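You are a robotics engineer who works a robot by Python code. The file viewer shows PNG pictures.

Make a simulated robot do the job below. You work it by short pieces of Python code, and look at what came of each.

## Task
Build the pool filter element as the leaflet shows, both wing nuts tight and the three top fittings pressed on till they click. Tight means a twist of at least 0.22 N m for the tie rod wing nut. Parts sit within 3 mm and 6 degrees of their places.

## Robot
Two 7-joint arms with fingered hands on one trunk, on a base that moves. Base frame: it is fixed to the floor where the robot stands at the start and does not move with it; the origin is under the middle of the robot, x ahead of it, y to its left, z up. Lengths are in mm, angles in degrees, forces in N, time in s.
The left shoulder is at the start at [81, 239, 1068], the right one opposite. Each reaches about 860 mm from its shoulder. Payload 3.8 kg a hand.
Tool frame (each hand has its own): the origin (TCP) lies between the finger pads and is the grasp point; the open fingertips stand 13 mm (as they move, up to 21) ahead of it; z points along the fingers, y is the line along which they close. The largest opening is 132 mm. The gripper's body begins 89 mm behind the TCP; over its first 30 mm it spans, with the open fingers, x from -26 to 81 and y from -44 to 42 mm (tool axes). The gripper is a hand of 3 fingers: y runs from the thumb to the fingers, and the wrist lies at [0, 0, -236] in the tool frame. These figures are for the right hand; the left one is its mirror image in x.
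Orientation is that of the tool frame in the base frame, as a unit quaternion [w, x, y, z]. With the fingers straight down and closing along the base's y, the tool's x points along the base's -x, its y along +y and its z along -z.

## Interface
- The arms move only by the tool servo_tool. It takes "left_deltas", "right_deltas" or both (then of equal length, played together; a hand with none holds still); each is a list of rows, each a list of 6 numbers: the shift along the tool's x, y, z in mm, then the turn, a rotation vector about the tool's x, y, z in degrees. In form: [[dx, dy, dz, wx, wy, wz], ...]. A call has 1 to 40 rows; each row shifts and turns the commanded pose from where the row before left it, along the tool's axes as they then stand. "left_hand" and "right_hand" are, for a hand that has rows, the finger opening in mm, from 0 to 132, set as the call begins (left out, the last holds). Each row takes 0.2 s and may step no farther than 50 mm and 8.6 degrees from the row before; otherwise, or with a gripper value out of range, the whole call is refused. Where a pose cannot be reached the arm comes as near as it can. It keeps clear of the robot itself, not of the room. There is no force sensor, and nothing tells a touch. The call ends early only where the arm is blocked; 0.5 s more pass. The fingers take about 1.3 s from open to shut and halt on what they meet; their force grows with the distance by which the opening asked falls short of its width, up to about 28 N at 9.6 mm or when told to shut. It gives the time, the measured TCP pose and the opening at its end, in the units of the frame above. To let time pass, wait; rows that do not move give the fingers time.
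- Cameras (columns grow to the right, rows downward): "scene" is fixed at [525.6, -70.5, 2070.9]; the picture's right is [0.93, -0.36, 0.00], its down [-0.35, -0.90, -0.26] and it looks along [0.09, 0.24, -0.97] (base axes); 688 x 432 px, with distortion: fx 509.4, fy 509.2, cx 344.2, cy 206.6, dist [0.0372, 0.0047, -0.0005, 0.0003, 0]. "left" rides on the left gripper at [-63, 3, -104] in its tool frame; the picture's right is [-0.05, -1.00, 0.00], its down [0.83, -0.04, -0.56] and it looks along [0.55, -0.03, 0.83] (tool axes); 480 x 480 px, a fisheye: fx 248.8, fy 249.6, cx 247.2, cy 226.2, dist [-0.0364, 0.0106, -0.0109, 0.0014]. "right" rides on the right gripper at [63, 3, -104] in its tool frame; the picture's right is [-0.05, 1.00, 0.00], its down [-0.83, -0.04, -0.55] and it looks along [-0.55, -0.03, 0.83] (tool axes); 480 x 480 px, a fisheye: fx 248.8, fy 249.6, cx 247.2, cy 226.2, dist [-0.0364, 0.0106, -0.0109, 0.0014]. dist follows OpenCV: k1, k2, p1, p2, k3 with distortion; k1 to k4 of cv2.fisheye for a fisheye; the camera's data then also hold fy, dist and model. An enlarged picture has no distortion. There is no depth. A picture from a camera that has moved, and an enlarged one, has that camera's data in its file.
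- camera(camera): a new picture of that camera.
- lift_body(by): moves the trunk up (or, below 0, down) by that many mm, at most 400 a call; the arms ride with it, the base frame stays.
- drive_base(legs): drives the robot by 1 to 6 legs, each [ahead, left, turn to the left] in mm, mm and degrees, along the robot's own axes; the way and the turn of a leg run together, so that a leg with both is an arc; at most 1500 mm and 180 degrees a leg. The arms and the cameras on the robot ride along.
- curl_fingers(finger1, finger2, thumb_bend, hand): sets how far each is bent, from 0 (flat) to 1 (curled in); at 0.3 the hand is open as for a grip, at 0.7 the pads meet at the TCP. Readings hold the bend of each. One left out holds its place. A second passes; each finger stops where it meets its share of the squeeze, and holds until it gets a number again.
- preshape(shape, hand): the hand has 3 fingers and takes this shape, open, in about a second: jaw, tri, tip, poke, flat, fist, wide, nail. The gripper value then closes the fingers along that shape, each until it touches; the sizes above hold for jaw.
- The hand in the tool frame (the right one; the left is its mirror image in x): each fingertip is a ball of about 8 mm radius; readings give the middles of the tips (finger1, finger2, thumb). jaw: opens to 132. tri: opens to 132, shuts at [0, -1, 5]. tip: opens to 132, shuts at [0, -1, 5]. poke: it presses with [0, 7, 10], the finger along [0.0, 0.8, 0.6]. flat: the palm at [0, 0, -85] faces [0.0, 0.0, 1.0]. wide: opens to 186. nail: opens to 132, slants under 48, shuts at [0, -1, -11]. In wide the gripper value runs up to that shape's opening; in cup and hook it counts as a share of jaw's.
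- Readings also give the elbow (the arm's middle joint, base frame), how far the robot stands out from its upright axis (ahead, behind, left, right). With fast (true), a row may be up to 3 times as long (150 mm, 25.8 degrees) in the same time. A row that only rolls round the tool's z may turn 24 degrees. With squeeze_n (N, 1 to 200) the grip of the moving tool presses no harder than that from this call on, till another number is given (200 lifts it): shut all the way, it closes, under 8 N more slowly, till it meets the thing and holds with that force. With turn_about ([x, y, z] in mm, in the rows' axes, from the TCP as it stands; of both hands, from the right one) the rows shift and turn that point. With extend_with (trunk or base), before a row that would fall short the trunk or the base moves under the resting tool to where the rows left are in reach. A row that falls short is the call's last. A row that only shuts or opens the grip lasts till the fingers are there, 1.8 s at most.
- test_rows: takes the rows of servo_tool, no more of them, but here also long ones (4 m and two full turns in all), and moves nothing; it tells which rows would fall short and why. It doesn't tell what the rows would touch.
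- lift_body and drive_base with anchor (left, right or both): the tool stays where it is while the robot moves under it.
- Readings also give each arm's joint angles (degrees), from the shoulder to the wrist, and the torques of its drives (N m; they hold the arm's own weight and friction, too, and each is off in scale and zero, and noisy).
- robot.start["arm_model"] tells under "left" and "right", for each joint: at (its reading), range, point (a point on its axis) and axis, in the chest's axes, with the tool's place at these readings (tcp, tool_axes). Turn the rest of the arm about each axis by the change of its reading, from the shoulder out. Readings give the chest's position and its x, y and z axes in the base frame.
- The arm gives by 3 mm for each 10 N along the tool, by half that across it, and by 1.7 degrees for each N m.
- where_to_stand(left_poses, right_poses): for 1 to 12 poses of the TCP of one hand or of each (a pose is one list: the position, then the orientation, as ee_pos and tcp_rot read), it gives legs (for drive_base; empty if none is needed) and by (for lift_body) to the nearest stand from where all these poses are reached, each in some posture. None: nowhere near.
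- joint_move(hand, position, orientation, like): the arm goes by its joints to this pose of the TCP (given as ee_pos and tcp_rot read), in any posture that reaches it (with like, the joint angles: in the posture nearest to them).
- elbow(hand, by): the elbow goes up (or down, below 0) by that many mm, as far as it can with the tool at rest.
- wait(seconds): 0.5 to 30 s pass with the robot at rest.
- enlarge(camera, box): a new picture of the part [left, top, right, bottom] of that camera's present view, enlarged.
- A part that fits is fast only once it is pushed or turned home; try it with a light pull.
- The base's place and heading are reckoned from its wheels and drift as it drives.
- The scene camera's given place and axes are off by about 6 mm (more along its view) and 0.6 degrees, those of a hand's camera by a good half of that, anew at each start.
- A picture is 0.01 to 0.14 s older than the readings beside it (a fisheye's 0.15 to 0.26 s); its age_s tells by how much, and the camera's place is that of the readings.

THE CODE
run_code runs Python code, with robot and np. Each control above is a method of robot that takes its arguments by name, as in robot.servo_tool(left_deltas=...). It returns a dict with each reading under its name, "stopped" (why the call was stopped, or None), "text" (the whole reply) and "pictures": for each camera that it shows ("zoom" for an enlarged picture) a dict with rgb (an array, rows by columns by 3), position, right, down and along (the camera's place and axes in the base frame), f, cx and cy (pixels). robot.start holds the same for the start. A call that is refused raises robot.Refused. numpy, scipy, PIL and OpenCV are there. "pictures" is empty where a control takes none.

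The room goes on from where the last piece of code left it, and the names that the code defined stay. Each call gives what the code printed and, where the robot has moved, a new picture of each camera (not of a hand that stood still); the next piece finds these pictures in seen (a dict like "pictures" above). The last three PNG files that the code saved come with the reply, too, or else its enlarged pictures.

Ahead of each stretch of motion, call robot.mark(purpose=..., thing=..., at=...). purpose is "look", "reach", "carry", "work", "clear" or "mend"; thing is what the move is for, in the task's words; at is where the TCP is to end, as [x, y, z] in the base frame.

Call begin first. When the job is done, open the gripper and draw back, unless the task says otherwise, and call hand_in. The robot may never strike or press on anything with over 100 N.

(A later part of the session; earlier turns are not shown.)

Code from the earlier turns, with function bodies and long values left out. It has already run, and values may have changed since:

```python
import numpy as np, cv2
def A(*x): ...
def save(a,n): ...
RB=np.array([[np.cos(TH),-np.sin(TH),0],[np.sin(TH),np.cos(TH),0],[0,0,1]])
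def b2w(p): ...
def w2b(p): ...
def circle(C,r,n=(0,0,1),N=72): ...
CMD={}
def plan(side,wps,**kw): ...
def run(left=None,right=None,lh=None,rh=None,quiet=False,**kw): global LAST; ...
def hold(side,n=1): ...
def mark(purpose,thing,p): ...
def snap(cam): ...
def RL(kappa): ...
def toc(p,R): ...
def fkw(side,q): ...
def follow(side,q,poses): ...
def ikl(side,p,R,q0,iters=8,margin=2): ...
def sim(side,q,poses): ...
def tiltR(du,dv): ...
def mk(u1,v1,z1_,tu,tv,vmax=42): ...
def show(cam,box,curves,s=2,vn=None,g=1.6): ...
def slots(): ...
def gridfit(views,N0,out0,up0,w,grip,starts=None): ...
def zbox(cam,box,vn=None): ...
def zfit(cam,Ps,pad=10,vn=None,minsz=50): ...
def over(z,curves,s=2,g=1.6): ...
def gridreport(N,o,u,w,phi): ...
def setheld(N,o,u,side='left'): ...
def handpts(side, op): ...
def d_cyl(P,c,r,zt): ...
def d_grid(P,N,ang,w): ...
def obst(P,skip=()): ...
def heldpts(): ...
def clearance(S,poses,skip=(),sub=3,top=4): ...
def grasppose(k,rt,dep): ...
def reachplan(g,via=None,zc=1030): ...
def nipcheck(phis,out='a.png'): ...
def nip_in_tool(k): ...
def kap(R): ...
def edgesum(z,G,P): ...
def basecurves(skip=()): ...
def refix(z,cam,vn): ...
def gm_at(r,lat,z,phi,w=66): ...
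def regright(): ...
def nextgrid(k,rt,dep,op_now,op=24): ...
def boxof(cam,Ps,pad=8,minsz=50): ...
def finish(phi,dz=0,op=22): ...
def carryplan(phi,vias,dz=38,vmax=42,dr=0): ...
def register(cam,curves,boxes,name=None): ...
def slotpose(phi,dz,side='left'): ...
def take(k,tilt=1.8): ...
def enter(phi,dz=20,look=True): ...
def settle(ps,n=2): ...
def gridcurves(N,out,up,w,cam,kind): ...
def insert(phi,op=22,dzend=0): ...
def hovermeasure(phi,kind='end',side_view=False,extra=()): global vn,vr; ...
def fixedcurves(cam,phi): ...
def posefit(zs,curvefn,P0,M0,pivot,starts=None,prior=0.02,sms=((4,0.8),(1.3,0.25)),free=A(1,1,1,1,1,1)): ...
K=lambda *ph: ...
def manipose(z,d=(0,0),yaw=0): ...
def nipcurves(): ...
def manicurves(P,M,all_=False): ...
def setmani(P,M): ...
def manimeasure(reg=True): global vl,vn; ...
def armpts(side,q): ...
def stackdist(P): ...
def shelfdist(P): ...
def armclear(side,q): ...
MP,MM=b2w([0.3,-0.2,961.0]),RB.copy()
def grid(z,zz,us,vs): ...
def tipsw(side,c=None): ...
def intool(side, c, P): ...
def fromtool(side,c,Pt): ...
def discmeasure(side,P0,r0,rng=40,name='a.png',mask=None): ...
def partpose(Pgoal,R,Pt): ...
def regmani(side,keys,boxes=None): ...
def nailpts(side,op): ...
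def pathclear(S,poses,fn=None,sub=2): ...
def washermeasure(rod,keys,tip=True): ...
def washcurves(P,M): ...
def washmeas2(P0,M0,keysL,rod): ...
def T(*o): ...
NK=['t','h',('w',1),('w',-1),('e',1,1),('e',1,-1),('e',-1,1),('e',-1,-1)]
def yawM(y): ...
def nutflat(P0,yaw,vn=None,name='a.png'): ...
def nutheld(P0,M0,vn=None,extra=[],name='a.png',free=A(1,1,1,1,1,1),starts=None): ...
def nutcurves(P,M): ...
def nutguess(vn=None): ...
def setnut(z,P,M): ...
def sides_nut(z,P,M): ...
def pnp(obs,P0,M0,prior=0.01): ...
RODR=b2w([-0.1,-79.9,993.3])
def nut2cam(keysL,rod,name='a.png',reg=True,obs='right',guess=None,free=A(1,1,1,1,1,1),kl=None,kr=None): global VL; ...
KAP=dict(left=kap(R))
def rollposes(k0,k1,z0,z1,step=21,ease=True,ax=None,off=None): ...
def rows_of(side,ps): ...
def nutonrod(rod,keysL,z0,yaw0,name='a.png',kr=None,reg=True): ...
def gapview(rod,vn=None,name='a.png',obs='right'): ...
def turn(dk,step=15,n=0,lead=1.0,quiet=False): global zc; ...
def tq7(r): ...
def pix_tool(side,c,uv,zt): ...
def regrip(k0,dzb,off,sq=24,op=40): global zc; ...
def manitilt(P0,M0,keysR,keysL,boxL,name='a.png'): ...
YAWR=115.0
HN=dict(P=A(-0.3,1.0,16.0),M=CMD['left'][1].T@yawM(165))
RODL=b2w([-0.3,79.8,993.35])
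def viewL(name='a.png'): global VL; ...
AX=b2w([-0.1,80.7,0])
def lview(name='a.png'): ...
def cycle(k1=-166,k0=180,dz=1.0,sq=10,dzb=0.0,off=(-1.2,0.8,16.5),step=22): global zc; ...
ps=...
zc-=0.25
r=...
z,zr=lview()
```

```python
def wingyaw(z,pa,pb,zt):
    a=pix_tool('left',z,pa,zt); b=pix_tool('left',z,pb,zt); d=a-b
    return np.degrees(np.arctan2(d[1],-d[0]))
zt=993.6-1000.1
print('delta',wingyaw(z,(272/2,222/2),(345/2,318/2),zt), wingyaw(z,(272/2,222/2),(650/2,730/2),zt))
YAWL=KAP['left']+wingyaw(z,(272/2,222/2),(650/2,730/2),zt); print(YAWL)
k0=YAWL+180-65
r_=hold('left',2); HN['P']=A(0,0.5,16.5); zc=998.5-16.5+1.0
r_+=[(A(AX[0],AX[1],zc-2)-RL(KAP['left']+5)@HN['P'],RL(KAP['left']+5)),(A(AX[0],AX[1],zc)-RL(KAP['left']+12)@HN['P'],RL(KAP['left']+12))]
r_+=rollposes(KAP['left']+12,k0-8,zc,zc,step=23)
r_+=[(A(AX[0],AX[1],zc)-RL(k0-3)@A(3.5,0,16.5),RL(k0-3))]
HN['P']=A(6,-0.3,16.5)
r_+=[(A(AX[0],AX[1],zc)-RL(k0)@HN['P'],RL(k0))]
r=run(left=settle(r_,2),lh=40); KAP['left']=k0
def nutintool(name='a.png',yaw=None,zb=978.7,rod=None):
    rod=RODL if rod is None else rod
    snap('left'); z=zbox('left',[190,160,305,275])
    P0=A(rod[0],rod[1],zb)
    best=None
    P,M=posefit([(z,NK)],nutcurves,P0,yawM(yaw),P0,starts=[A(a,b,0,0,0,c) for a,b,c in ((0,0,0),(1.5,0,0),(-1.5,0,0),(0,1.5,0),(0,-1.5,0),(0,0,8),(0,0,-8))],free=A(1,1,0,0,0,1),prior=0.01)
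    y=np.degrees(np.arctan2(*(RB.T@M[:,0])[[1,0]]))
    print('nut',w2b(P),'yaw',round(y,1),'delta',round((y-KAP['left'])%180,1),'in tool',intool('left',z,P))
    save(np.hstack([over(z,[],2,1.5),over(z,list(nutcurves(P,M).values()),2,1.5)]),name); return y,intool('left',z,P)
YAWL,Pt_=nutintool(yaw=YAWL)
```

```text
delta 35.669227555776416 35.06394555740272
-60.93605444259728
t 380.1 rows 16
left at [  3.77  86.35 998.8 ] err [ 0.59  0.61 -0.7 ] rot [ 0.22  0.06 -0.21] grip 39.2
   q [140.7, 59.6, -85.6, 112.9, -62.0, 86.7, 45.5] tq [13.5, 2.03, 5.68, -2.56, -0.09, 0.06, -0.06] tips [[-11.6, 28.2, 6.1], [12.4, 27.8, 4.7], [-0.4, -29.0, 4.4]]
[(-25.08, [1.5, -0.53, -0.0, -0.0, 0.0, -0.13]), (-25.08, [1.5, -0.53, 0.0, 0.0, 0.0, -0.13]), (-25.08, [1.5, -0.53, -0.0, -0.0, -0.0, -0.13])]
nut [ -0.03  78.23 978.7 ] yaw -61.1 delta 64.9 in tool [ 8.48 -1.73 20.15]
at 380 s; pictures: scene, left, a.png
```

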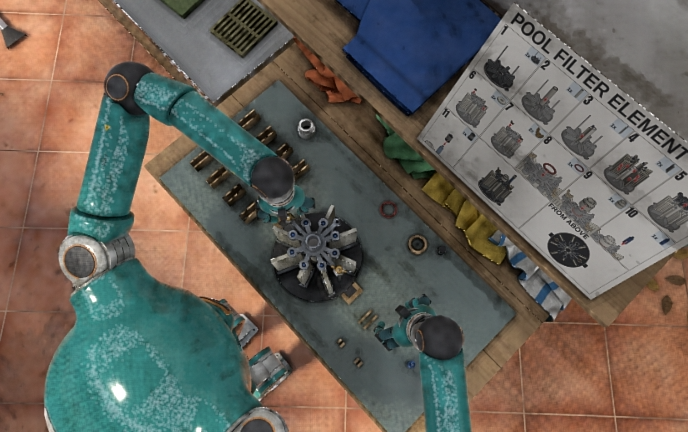

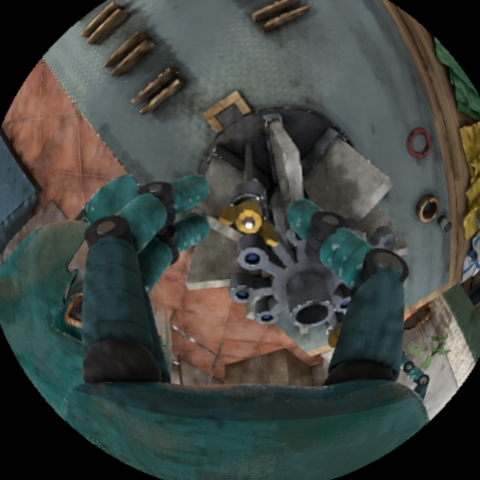

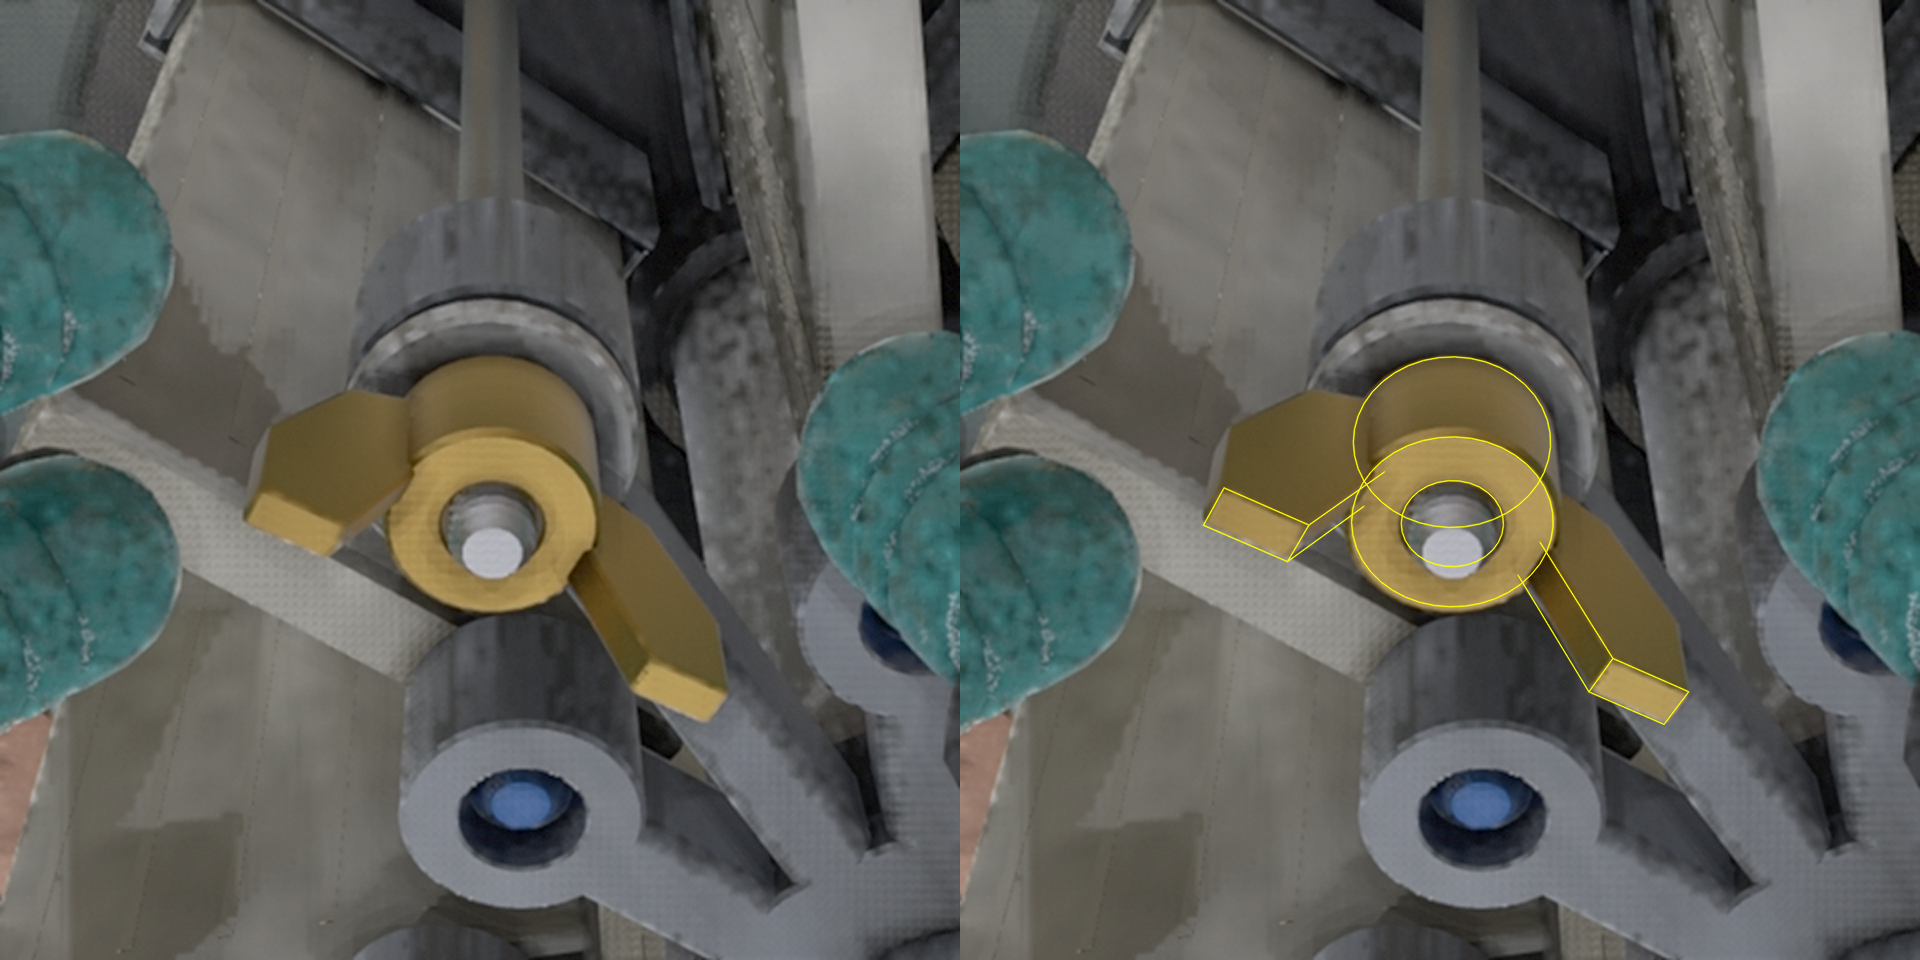

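```python
VL,zs=regmani('left',K(112.5,157.5,-157.5)+[('no',0),('ni',0),('so',67.5)])
z=zbox('left',[190,160,305,275],VL)
P0=A(RODL[0],RODL[1],978.7)
P,M=posefit([(z,NK)],nutcurves,P0,yawM(YAWL),P0,starts=[A(a,b,0,0,0,0) for a,b in ((0,0),(1.5,0),(-1.5,0),(0,1.5),(0,-1.5))],free=A(1,1,0,0,0,1),prior=0.01); print(w2b(P),intool('left',z,P))
P,M=posefit([(z,NK)],nutcurves,P,M,P,starts=[A(0,0,0,0,0,0),A(-1,0,1.6,0,0,0)],free=A(1,1,1,0,0,1),prior=0.003); print(w2b(P),intool('left',z,P))
```

```text
vn [-0.75 -0.53  0.05  0.02 -0.07  0.06] shift [-0.41  0.75 -0.33] -37.439666864244174 -20.580292621904697
[(-25.97, [0.4, -0.35, -0.0, 0.0, 0.0, -0.07]), (-25.97, [0.4, -0.35, -0.0, -0.0, -0.0, -0.06]), (-25.97, [0.4, -0.35, -0.0, 0.0, 0.0, -0.06])]
[ -0.41  79.28 978.7 ] [ 8.26 -1.73 19.79]
[(-26.01, [-0.1, 0.18, 0.32, 0.0, -0.0, -0.03]), (-26.01, [-0.1, 0.17, 0.32, -0.0, 0.0, -0.04])]
[ -0.31  79.45 979.02] [ 8.06 -1.71 19.47]
at 380 s; pictures: 1220_zoom.png, 1221_zoom.png, 1222_zoom.png
```

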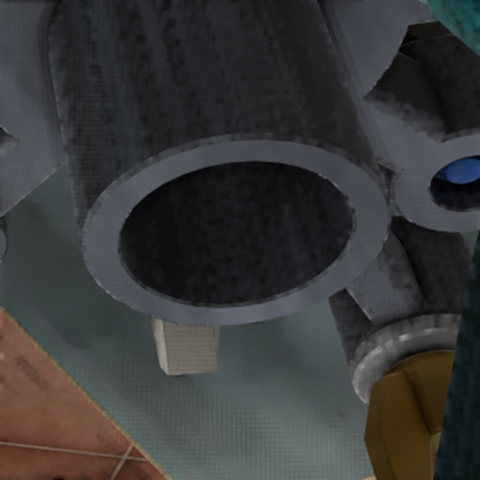

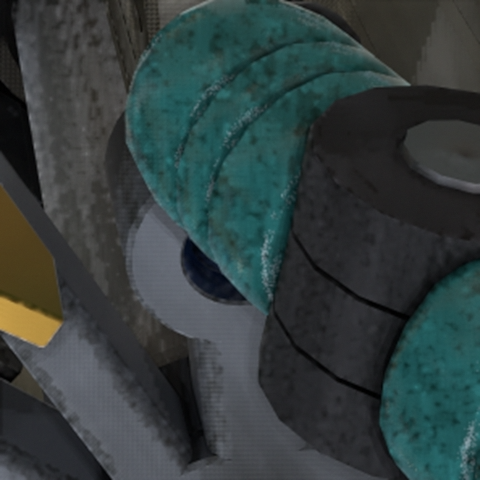

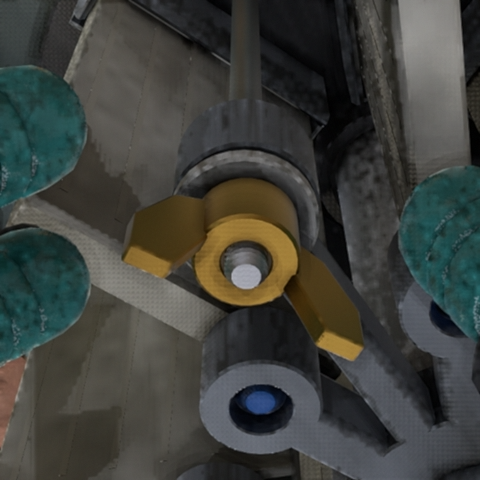

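```python
R=CMD['left'][1]; AX=AX+R@A(2.0,-1.3,0); print(w2b(AX))
g=(A(AX[0],AX[1],zc)-R@HN['P'],R)
r=run(left=[g,g])
r=run(left=hold('left',2),lh=13,squeeze_n=26)
YAWL,Pt_=nutintool('b.png',yaw=YAWL)
for i in range(3):
    r=turn(16,step=8,n=1)
    if tq7(r)<-0.3: break
YAWL,Pt_=nutintool(yaw=KAP['left']+85)
```

```text
[-0.22 78.32  0.  ]
t 380.6 rows 2
left at [  3.17  83.56 998.2 ] err [ 0.12  0.21 -1.3 ] rot [ 0.22  0.06 -0.3 ] grip 39.2
   q [140.7, 59.0, -85.5, 112.5, -62.0, 86.7, 45.6] tq [13.9, 2.12, 5.7, -3.0, -0.07, -0.01, 0.02] tips [[-11.6, 28.2, 6.1], [12.4, 27.8, 4.7], [-0.4, -29.0, 4.4]]
t 381.9 rows 2
left at [  3.06  83.83 998.4 ] err [ 0.01  0.47 -1.1 ] rot [ 0.22  0.06 -0.3 ] grip 13.5
   q [140.8, 59.1, -85.5, 112.6, -62.0, 86.7, 45.6] tq [12.81, 2.41, 5.46, -2.45, -0.14, -0.06, -0.02] tips [[-12.3, 14.2, 5.0], [11.5, 13.2, 4.3], [0.1, -17.1, 4.2]]
[(-27.73, [1.93, 0.1, -0.0, -0.0, -0.0, -0.46]), (-27.73, [1.93, 0.1, -0.0, 0.0, 0.0, -0.47]), (-24.68, [2.09, -1.11, -0.0, -0.0, -0.0, 7.35])]
nut [  0.72  78.16 978.7 ] yaw -61.5 delta 64.4 in tool [ 5.33  0.03 19.75]
t 382.9 rows 3
left at [  5.65  82.23 998.3 ] err [ 1.34 -0.02 -1.16] rot [ 0.24 -0.08 -0.49] grip 13.3
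   q [139.2, 58.6, -84.0, 112.3, -62.9, 87.6, 29.9] tq [13.17, 1.49, 5.76, -2.45, 0.26, -0.28, -0.07] tips [[-11.5, 15.0, 4.6], [12.0, 15.4, 5.5], [0.0, -16.4, 3.9]]
t 383.9 rows 3
left at [  5.61  81.6  997.5 ] err [ 0.39  0.75 -1.91] rot [ 0.11  0.11 -0.3 ] grip 13.3
   q [137.0, 58.2, -81.2, 112.0, -64.0, 89.1, 14.9] tq [14.18, 2.08, 5.56, -2.59, 0.08, 0.19, -0.08] tips [[-11.6, 10.2, 4.5], [12.2, 13.4, 5.2], [0.3, -14.6, 3.1]]
t 385.0 rows 3
left at [  6.32  79.37 997.9 ] err [ 0.61  0.12 -1.47] rot [ 0.13  0.1  -0.11] grip 13.2
   q [136.2, 57.8, -79.9, 111.7, -64.4, 90.1, -0.4] tq [14.2, 2.36, 6.09, -2.74, -0.04, -0.15, -0.12] tips [[-11.9, 12.7, 5.8], [11.9, 14.9, 4.3], [0.2, -14.5, 4.4]]
[(-28.51, [-1.16, 0.23, -0.0, 0.0, 0.0, -3.57]), (-28.51, [-1.16, 0.23, -0.0, -0.0, -0.0, -3.58]), (-28.51, [-1.16, 0.23, -0.0, 0.0, 0.0, -3.57])]
nut [ -0.51  78.64 978.7 ] yaw 87.5 delta 81.4 in tool [ 6.94 -0.52 19.5 ]
at 385 s; pictures: scene, left, b.png, a.png
```

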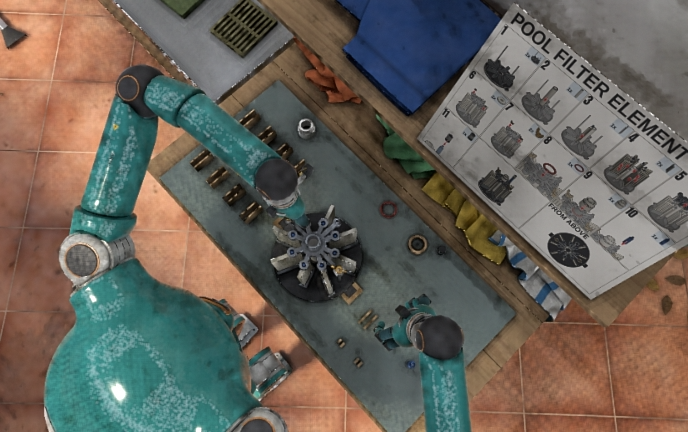

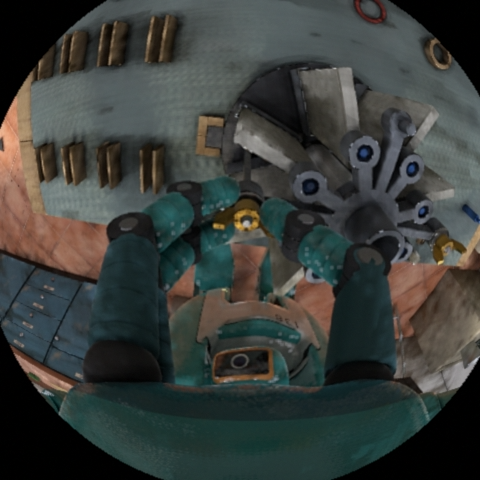

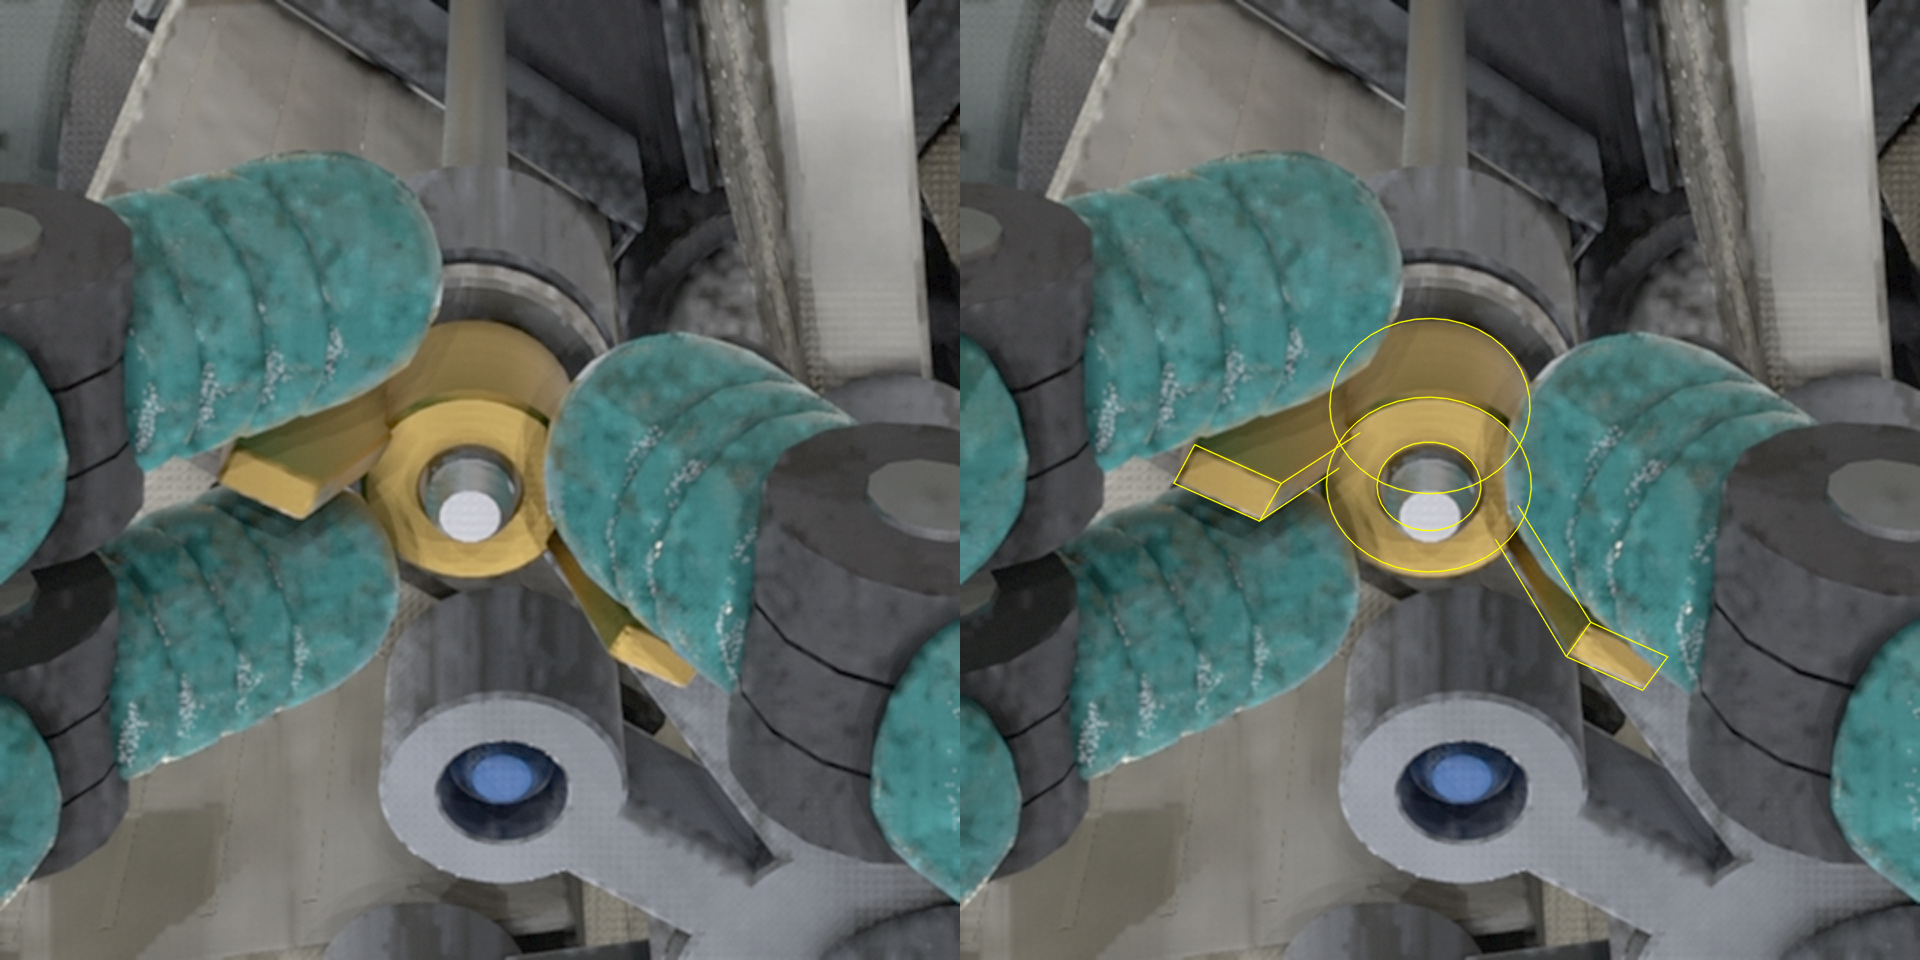

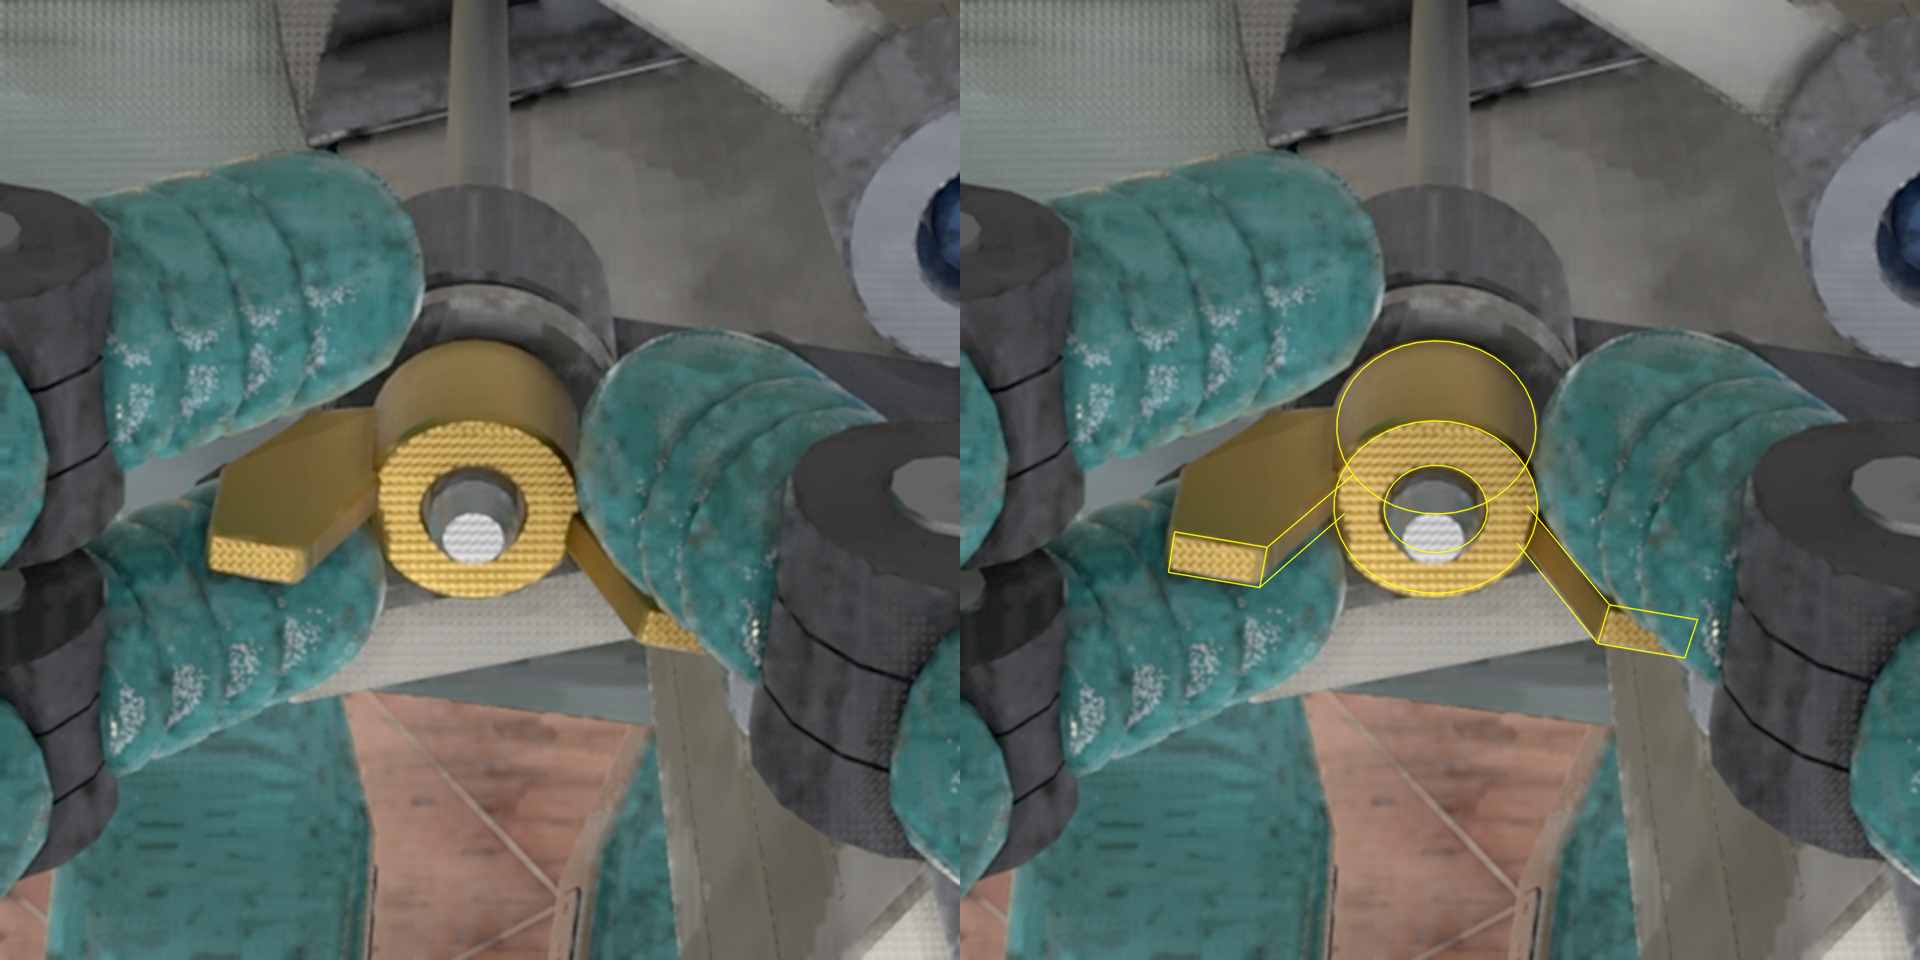

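```python
for i in range(4):
    r=turn(24,step=8,n=0)
    if tq7(r)<-0.27: break
r=run(left=hold('left',1))
YAWL,Pt_=nutintool(yaw=KAP['left']+85)
snap('right'); zr=zfit('right',[circle(MP+A(0,0,15),85)],pad=4); save(over(zr,list(manicurves(MP,MM).values()),2,1.8),'b.png')
```

```text
t 386.1 rows 3
left at [  6.44  78.34 997.6 ] err [ 0.87  1.59 -1.7 ] rot [ 0.07 -0.15 -0.34] grip 13.0
   q [133.2, 56.9, -75.8, 111.7, -66.1, 92.4, -23.2] tq [14.08, 3.28, 6.2, -2.35, -0.48, -0.35, -0.19] tips [[-11.5, 13.9, 4.4], [12.4, 15.2, 5.5], [0.1, -13.8, 3.0]]
t 387.1 rows 3
left at [  3.65  74.41 998.2 ] err [-0.79 -0.12 -1.03] rot [ 0.22  0.13 -0.16] grip 13.1
   q [130.6, 56.0, -73.0, 111.6, -67.2, 94.1, -46.0] tq [14.04, 3.3, 6.46, -2.83, -0.72, -0.32, -0.37] tips [[-11.5, 13.9, 4.4], [11.4, 14.3, 6.1], [-0.2, -14.8, 4.1]]
t 387.3 rows 1
left at [  3.65  74.41 998.2 ] err [-0.79 -0.12 -1.03] rot [ 0.22  0.13 -0.16] grip 12.7
   q [130.6, 56.0, -73.0, 111.6, -67.2, 94.1, -46.0] tq [14.13, 3.09, 6.19, -2.71, -0.63, -0.37, -0.29] tips [[-12.0, 13.1, 4.4], [11.4, 14.3, 6.1], [-0.2, -14.8, 4.1]]
[(-23.46, [-1.33, -0.31, -0.0, 0.0, 0.0, -1.0]), (-23.46, [-1.34, -0.31, -0.0, -0.0, 0.0, -1.01]), (-23.46, [-1.33, -0.31, -0.0, 0.0, 0.0, -1.0])]
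nut [ -1.06  78.67 978.7 ] yaw 42.1 delta 84.0 in tool [ 6.92 -0.95 19.72]
at 387 s; pictures: scene, left, a.png, b.png
```

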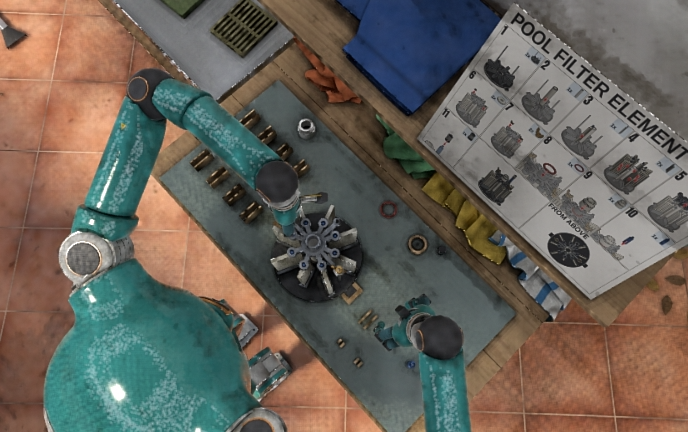

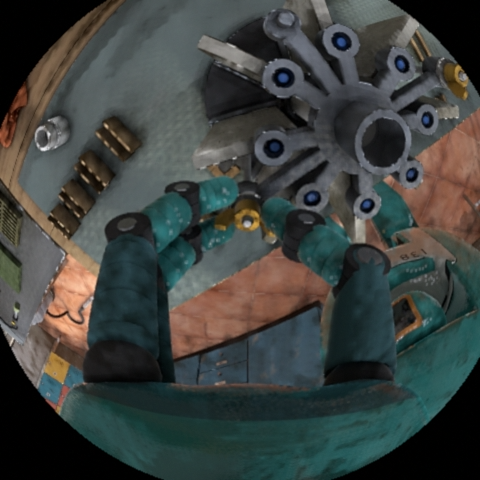

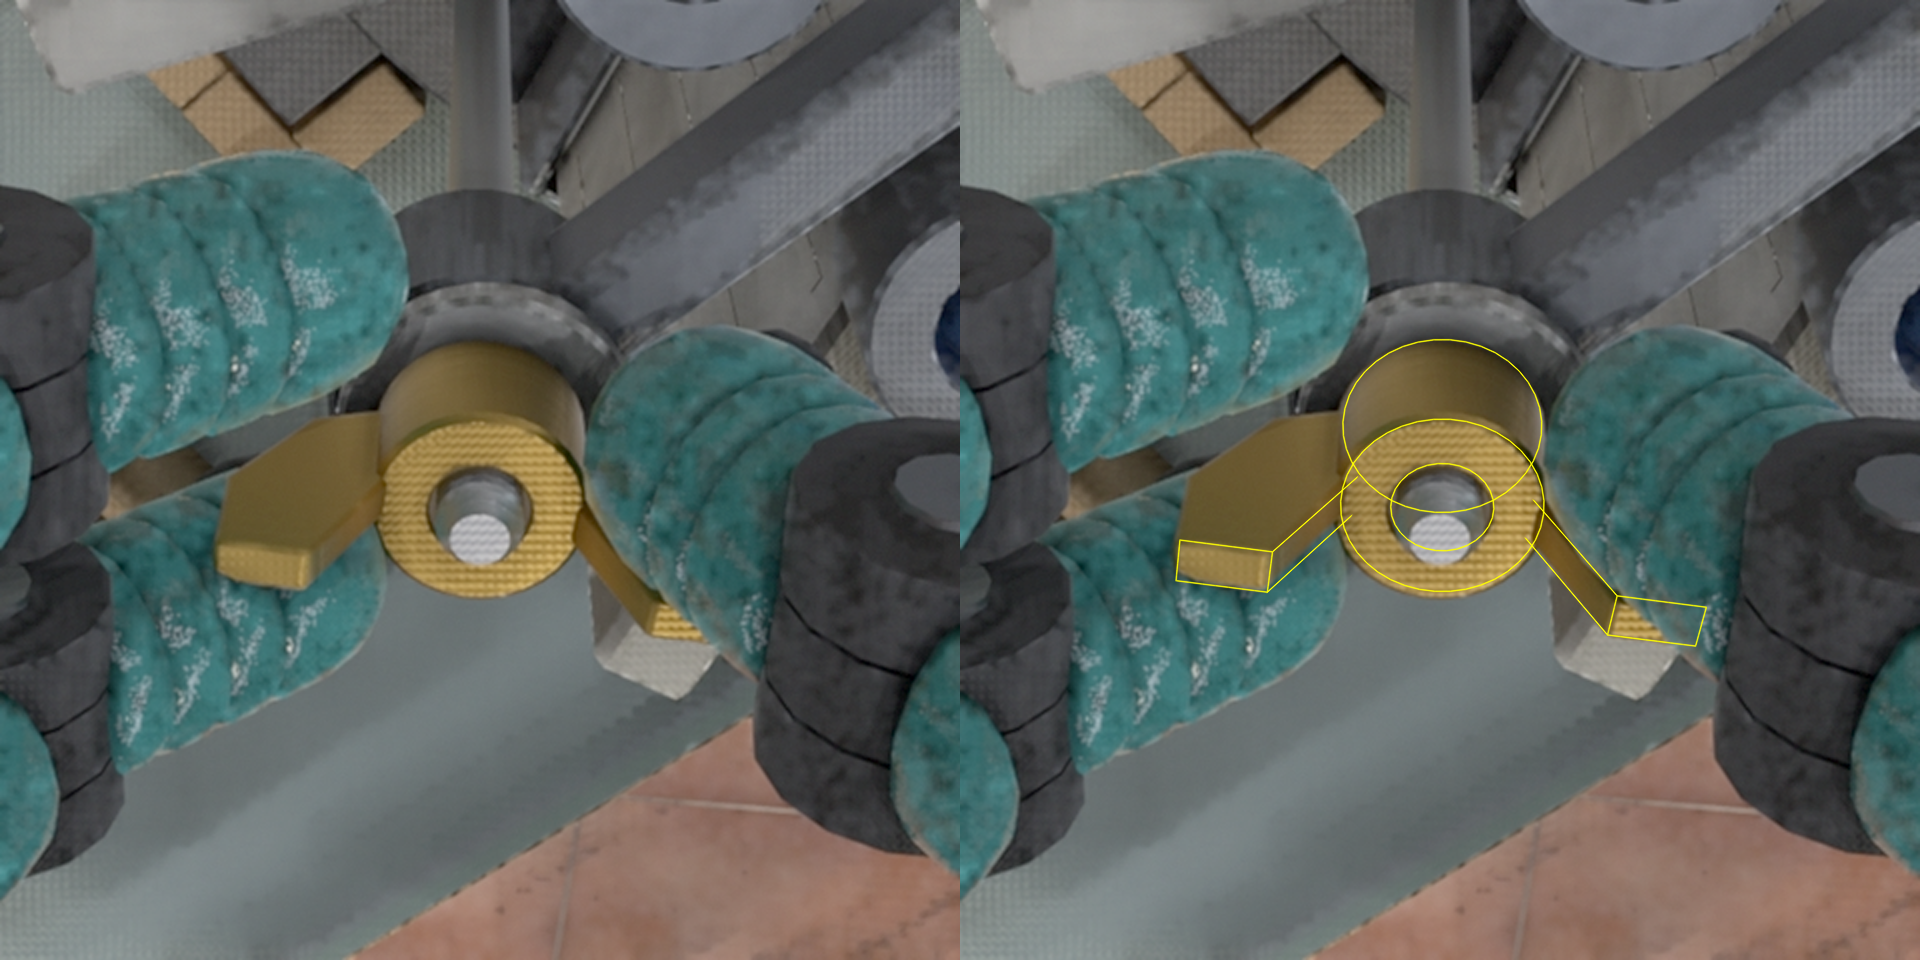

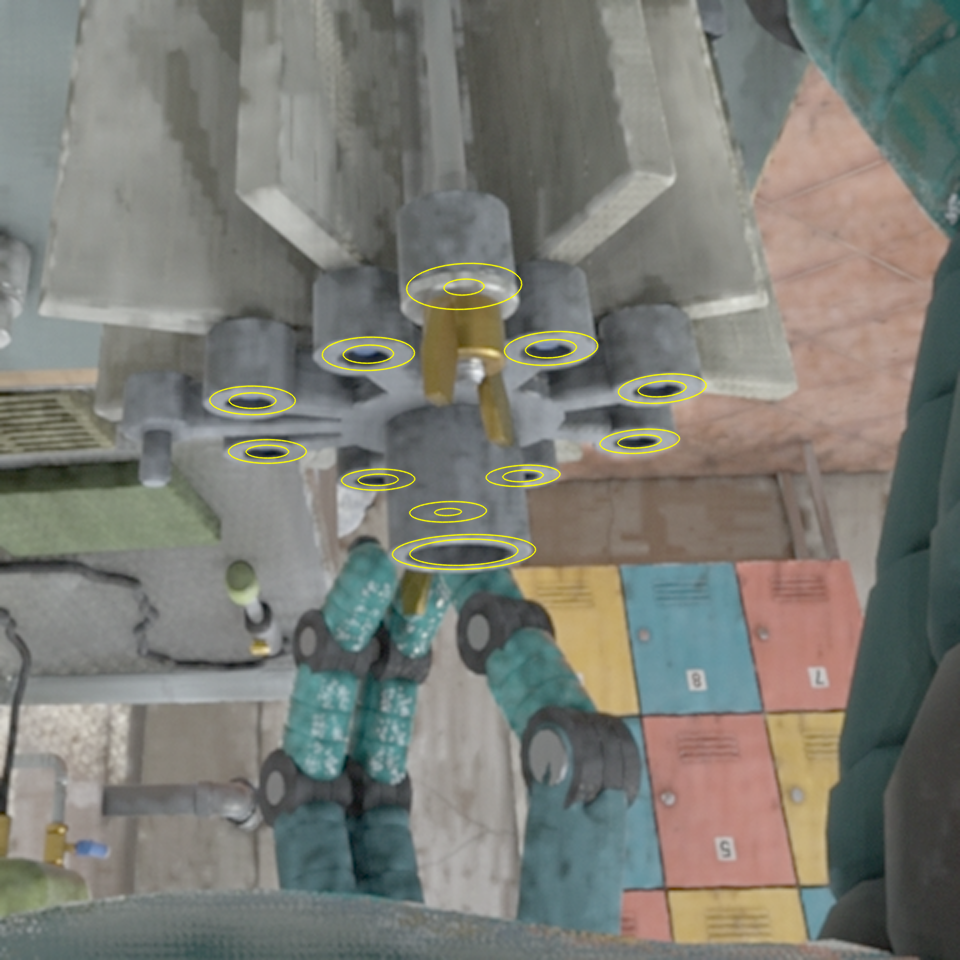

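```python
r=turn(8,step=4,n=0)
T=[tq7(r)]
for i in range(3):
    r=run(left=hold('left',1),quiet=True); T.append(tq7(r))
print(T,np.mean(T),r['left_joint torques'])
YAWL,Pt_=nutintool(yaw=KAP['left']+85)
```

```text
t 388.1 rows 2
left at [  3.67  73.65 998.3 ] err [-0.2  -0.27 -0.91] rot [0.23 0.12 0.33] grip 12.1
   q [129.7, 55.6, -71.8, 111.5, -67.5, 95.0, -53.2] tq [14.7, 2.3, 6.46, -2.65, -0.64, -0.47, -0.34] tips [[-12.8, 14.4, 5.9], [11.9, 14.3, 5.2], [-0.2, -14.8, 4.1]]
[-0.34, -0.38, -0.37, -0.36] -0.36249999999999993 [14.5, 2.67, 6.42, -2.62, -0.62, -0.54, -0.36]
[(-22.7, [-0.49, -0.94, -0.0, 0.0, 0.0, -0.55]), (-22.7, [-0.49, -0.94, -0.0, -0.0, 0.0, -0.55]), (-22.7, [-0.49, -0.94, -0.0, -0.0, 0.0, -0.56])]
nut [ -0.16  78.75 978.7 ] yaw 34.5 delta 84.4 in tool [ 6.62 -1.09 19.39]
at 389 s; pictures: scene, left, a.png
```

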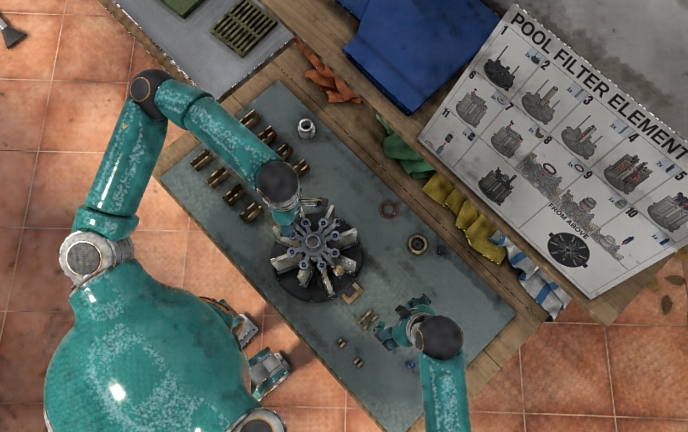

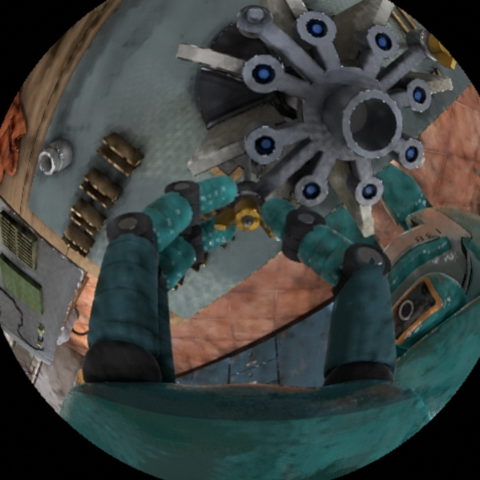

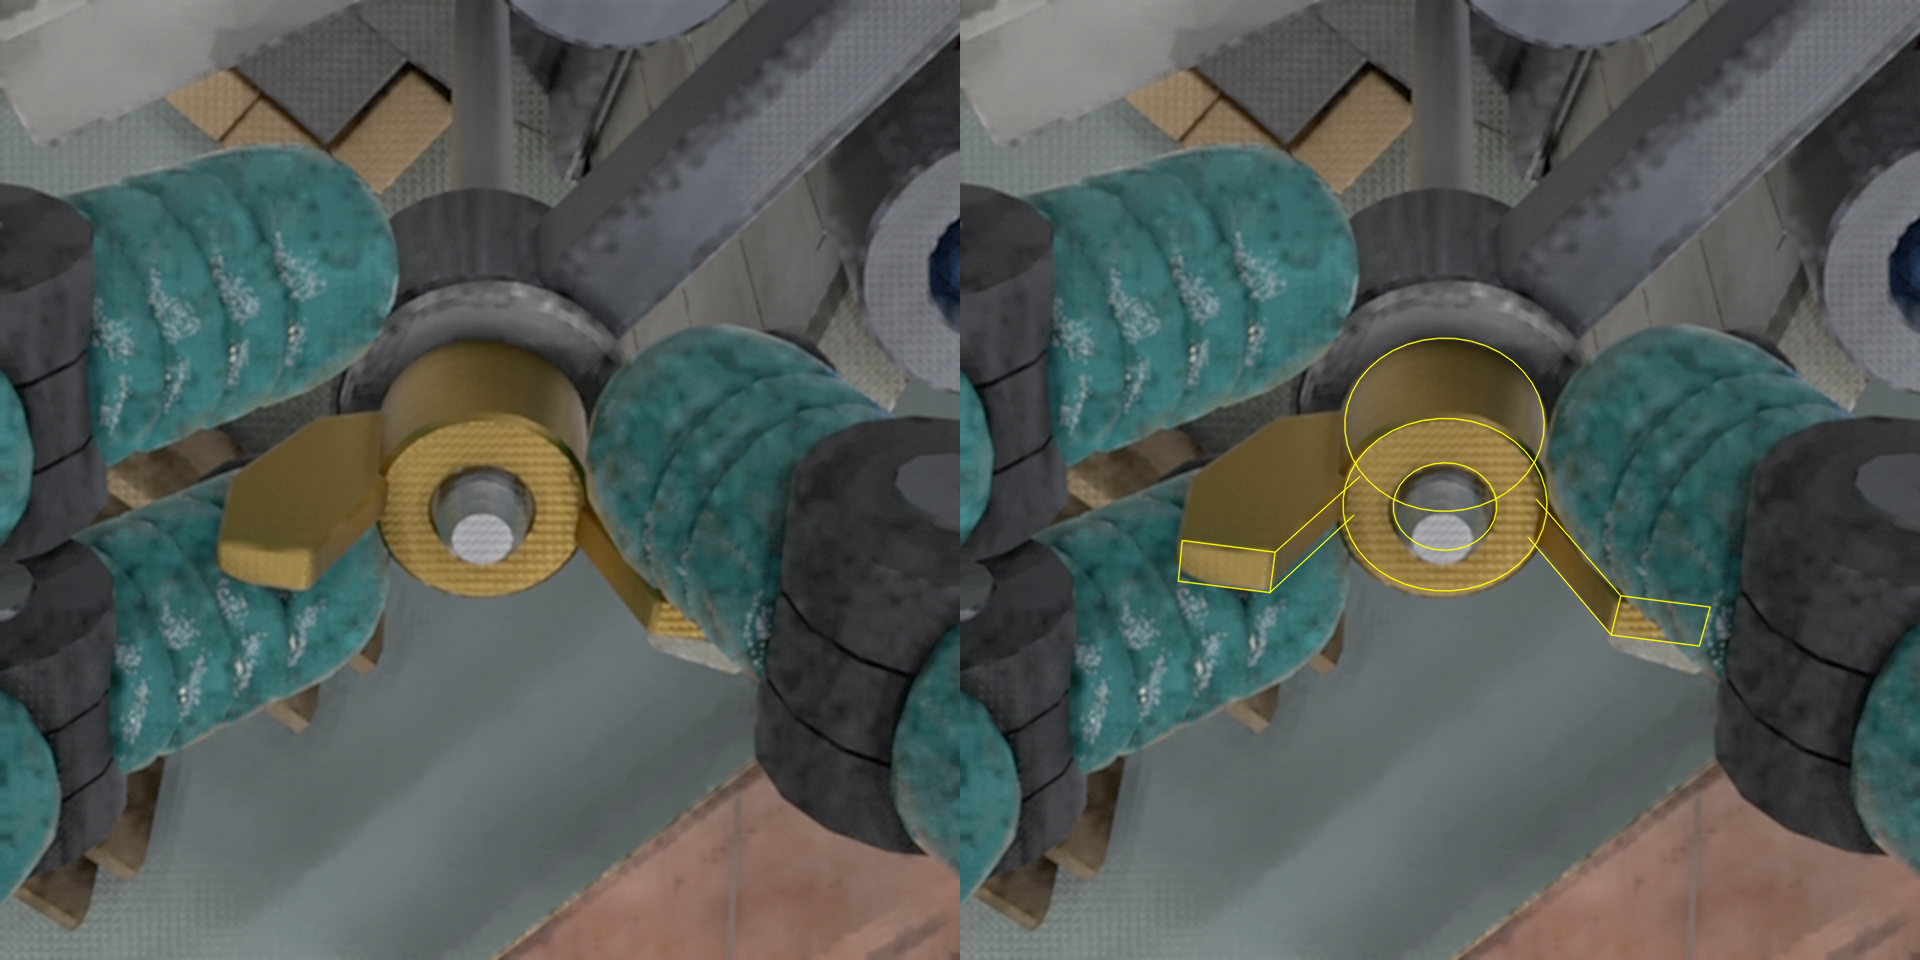

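```python
AXL=AX.copy(); ZCL=zc
p,R=CMD['left']
un=rollposes(KAP['left'],KAP['left']+12,zc,zc+0.5,step=6,ease=False)
k0=YAWR-65
AX=b2w([0.6,-80.2,0]); zc=999.3-16.5
gR=(A(AX[0],AX[1],zc)-RL(k0)@HN['P'],RL(k0))
sv=CMD['left']; CMD['left']=un[-1]
ps=plan('left',[(A(un[-1][0][0],un[-1][0][1],1034),RL(KAP['left']+16),10),(A(gR[0][0],gR[0][1],1034),RL(k0-3),10),(gR[0]+A(0,0,22),gR[1])],vmax=22)
CMD['left']=sv
print([(w2b(q[0]).round().tolist(),round(kap(q[1]))) for q in ps]); print(pathclear(handpts('left',40),ps))
```

```text
[([5.0, 75.0, 1010.0], -37), ([5.0, 73.0, 1030.0], -34), ([5.0, 60.0, 1034.0], -26), ([5.0, 46.0, 1034.0], -18), ([5.0, 32.0, 1034.0], -11), ([5.0, 17.0, 1034.0], -3), ([4.0, 3.0, 1034.0], 5), ([4.0, -11.0, 1034.0], 12), ([4.0, -25.0, 1034.0], 20), ([4.0, -39.0, 1034.0], 28), ([4.0, -54.0, 1034.0], 35), ([4.0, -68.0, 1034.0], 43), ([4.0, -75.0, 1028.0], 48), ([4.0, -75.0, 1021.0], 50)]
[(12, 171), (27, 168), (24, 164), (18, 162), (18, 160), (18, 159), (19, 160), (16, 162), (16, 164), (16, 168), (17, 173), (25, 179), (27, 183), (21, 185)]
at 389 s; pictures: none, as the robot has not moved
```

```python
sv=CMD['left']; CMD['left']=un[-1]
ps=plan('left',[(A(un[-1][0][0],un[-1][0][1],1034),RL(KAP['left']+16),10),(A(gR[0][0],gR[0][1],1034),RL(k0-3),10),gR],vmax=18)
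CMD['left']=sv
mark('reach','wing nut',gR[0])
r=run(left=un+[un[-1]]+settle(ps,3),lh=40); KAP['left']=k0
YAWR,Pt_=nutintool(yaw=YAWR,rod=RODR,zb=979.0)
VL,zs=regmani('left',K(-67.5,-112.5,-22.5,22.5)+[('no',0),('ni',0)])
z=zbox('left',[190,160,305,275],VL); P0=A(RODR[0],RODR[1],979.0)
P,M=posefit([(z,NK)],nutcurves,P0,yawM(YAWR),P0,starts=[A(a,b,0,0,0,0) for a,b in ((0,0),(1.5,0),(-1.5,0),(0,1.5),(0,-1.5))],free=A(1,1,0,0,0,1),prior=0.01); print(w2b(P),intool('left',z,P)); Pt_=intool('left',z,P)
save(over(z,list(nutcurves(P,M).values()),2,1.5),'b.png')
```

```text
t 393.3 rows 21
left at [  3.48 -74.65 998.4 ] err [-0.75  0.76 -0.9 ] rot [ 0.36 -0.03 -0.57] grip 39.4
   q [146.1, 31.4, -88.1, 89.6, -59.3, 83.9, 45.2] tq [14.93, 6.14, 5.6, -2.97, -0.05, 0.01, -0.05] tips [[-11.7, 27.2, 6.1], [11.9, 27.5, 4.7], [0.3, -29.5, 4.0]]
[(-24.74, [-1.94, -1.12, -0.0, -0.0, 0.0, 0.75]), (-24.74, [-1.94, -1.12, -0.0, 0.0, 0.0, 0.75]), (-18.78, [-1.43, 0.38, -0.0, 0.0, -0.0, -5.71])]
nut [  1.73 -81.18 979.  ] yaw 115.7 delta 65.7 in tool [ 7.14 -1.67 18.34]
vn [-1.93  0.5   0.21  0.02 -0.06  0.01] shift [-1.85  0.76  0.1 ] -21.398427282827882 -12.937524258315147
[(-24.03, [-0.35, 0.31, -0.0, 0.0, 0.0, -0.0]), (-24.03, [-0.35, 0.31, -0.0, -0.0, -0.0, -0.0]), (-24.03, [-0.35, 0.31, -0.0, 0.0, 0.0, -0.01])]
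[ -0.23 -80.35 979.  ] [ 7.2  -1.69 18.41]
at 393 s; pictures: scene, left, a.png, b.png
```

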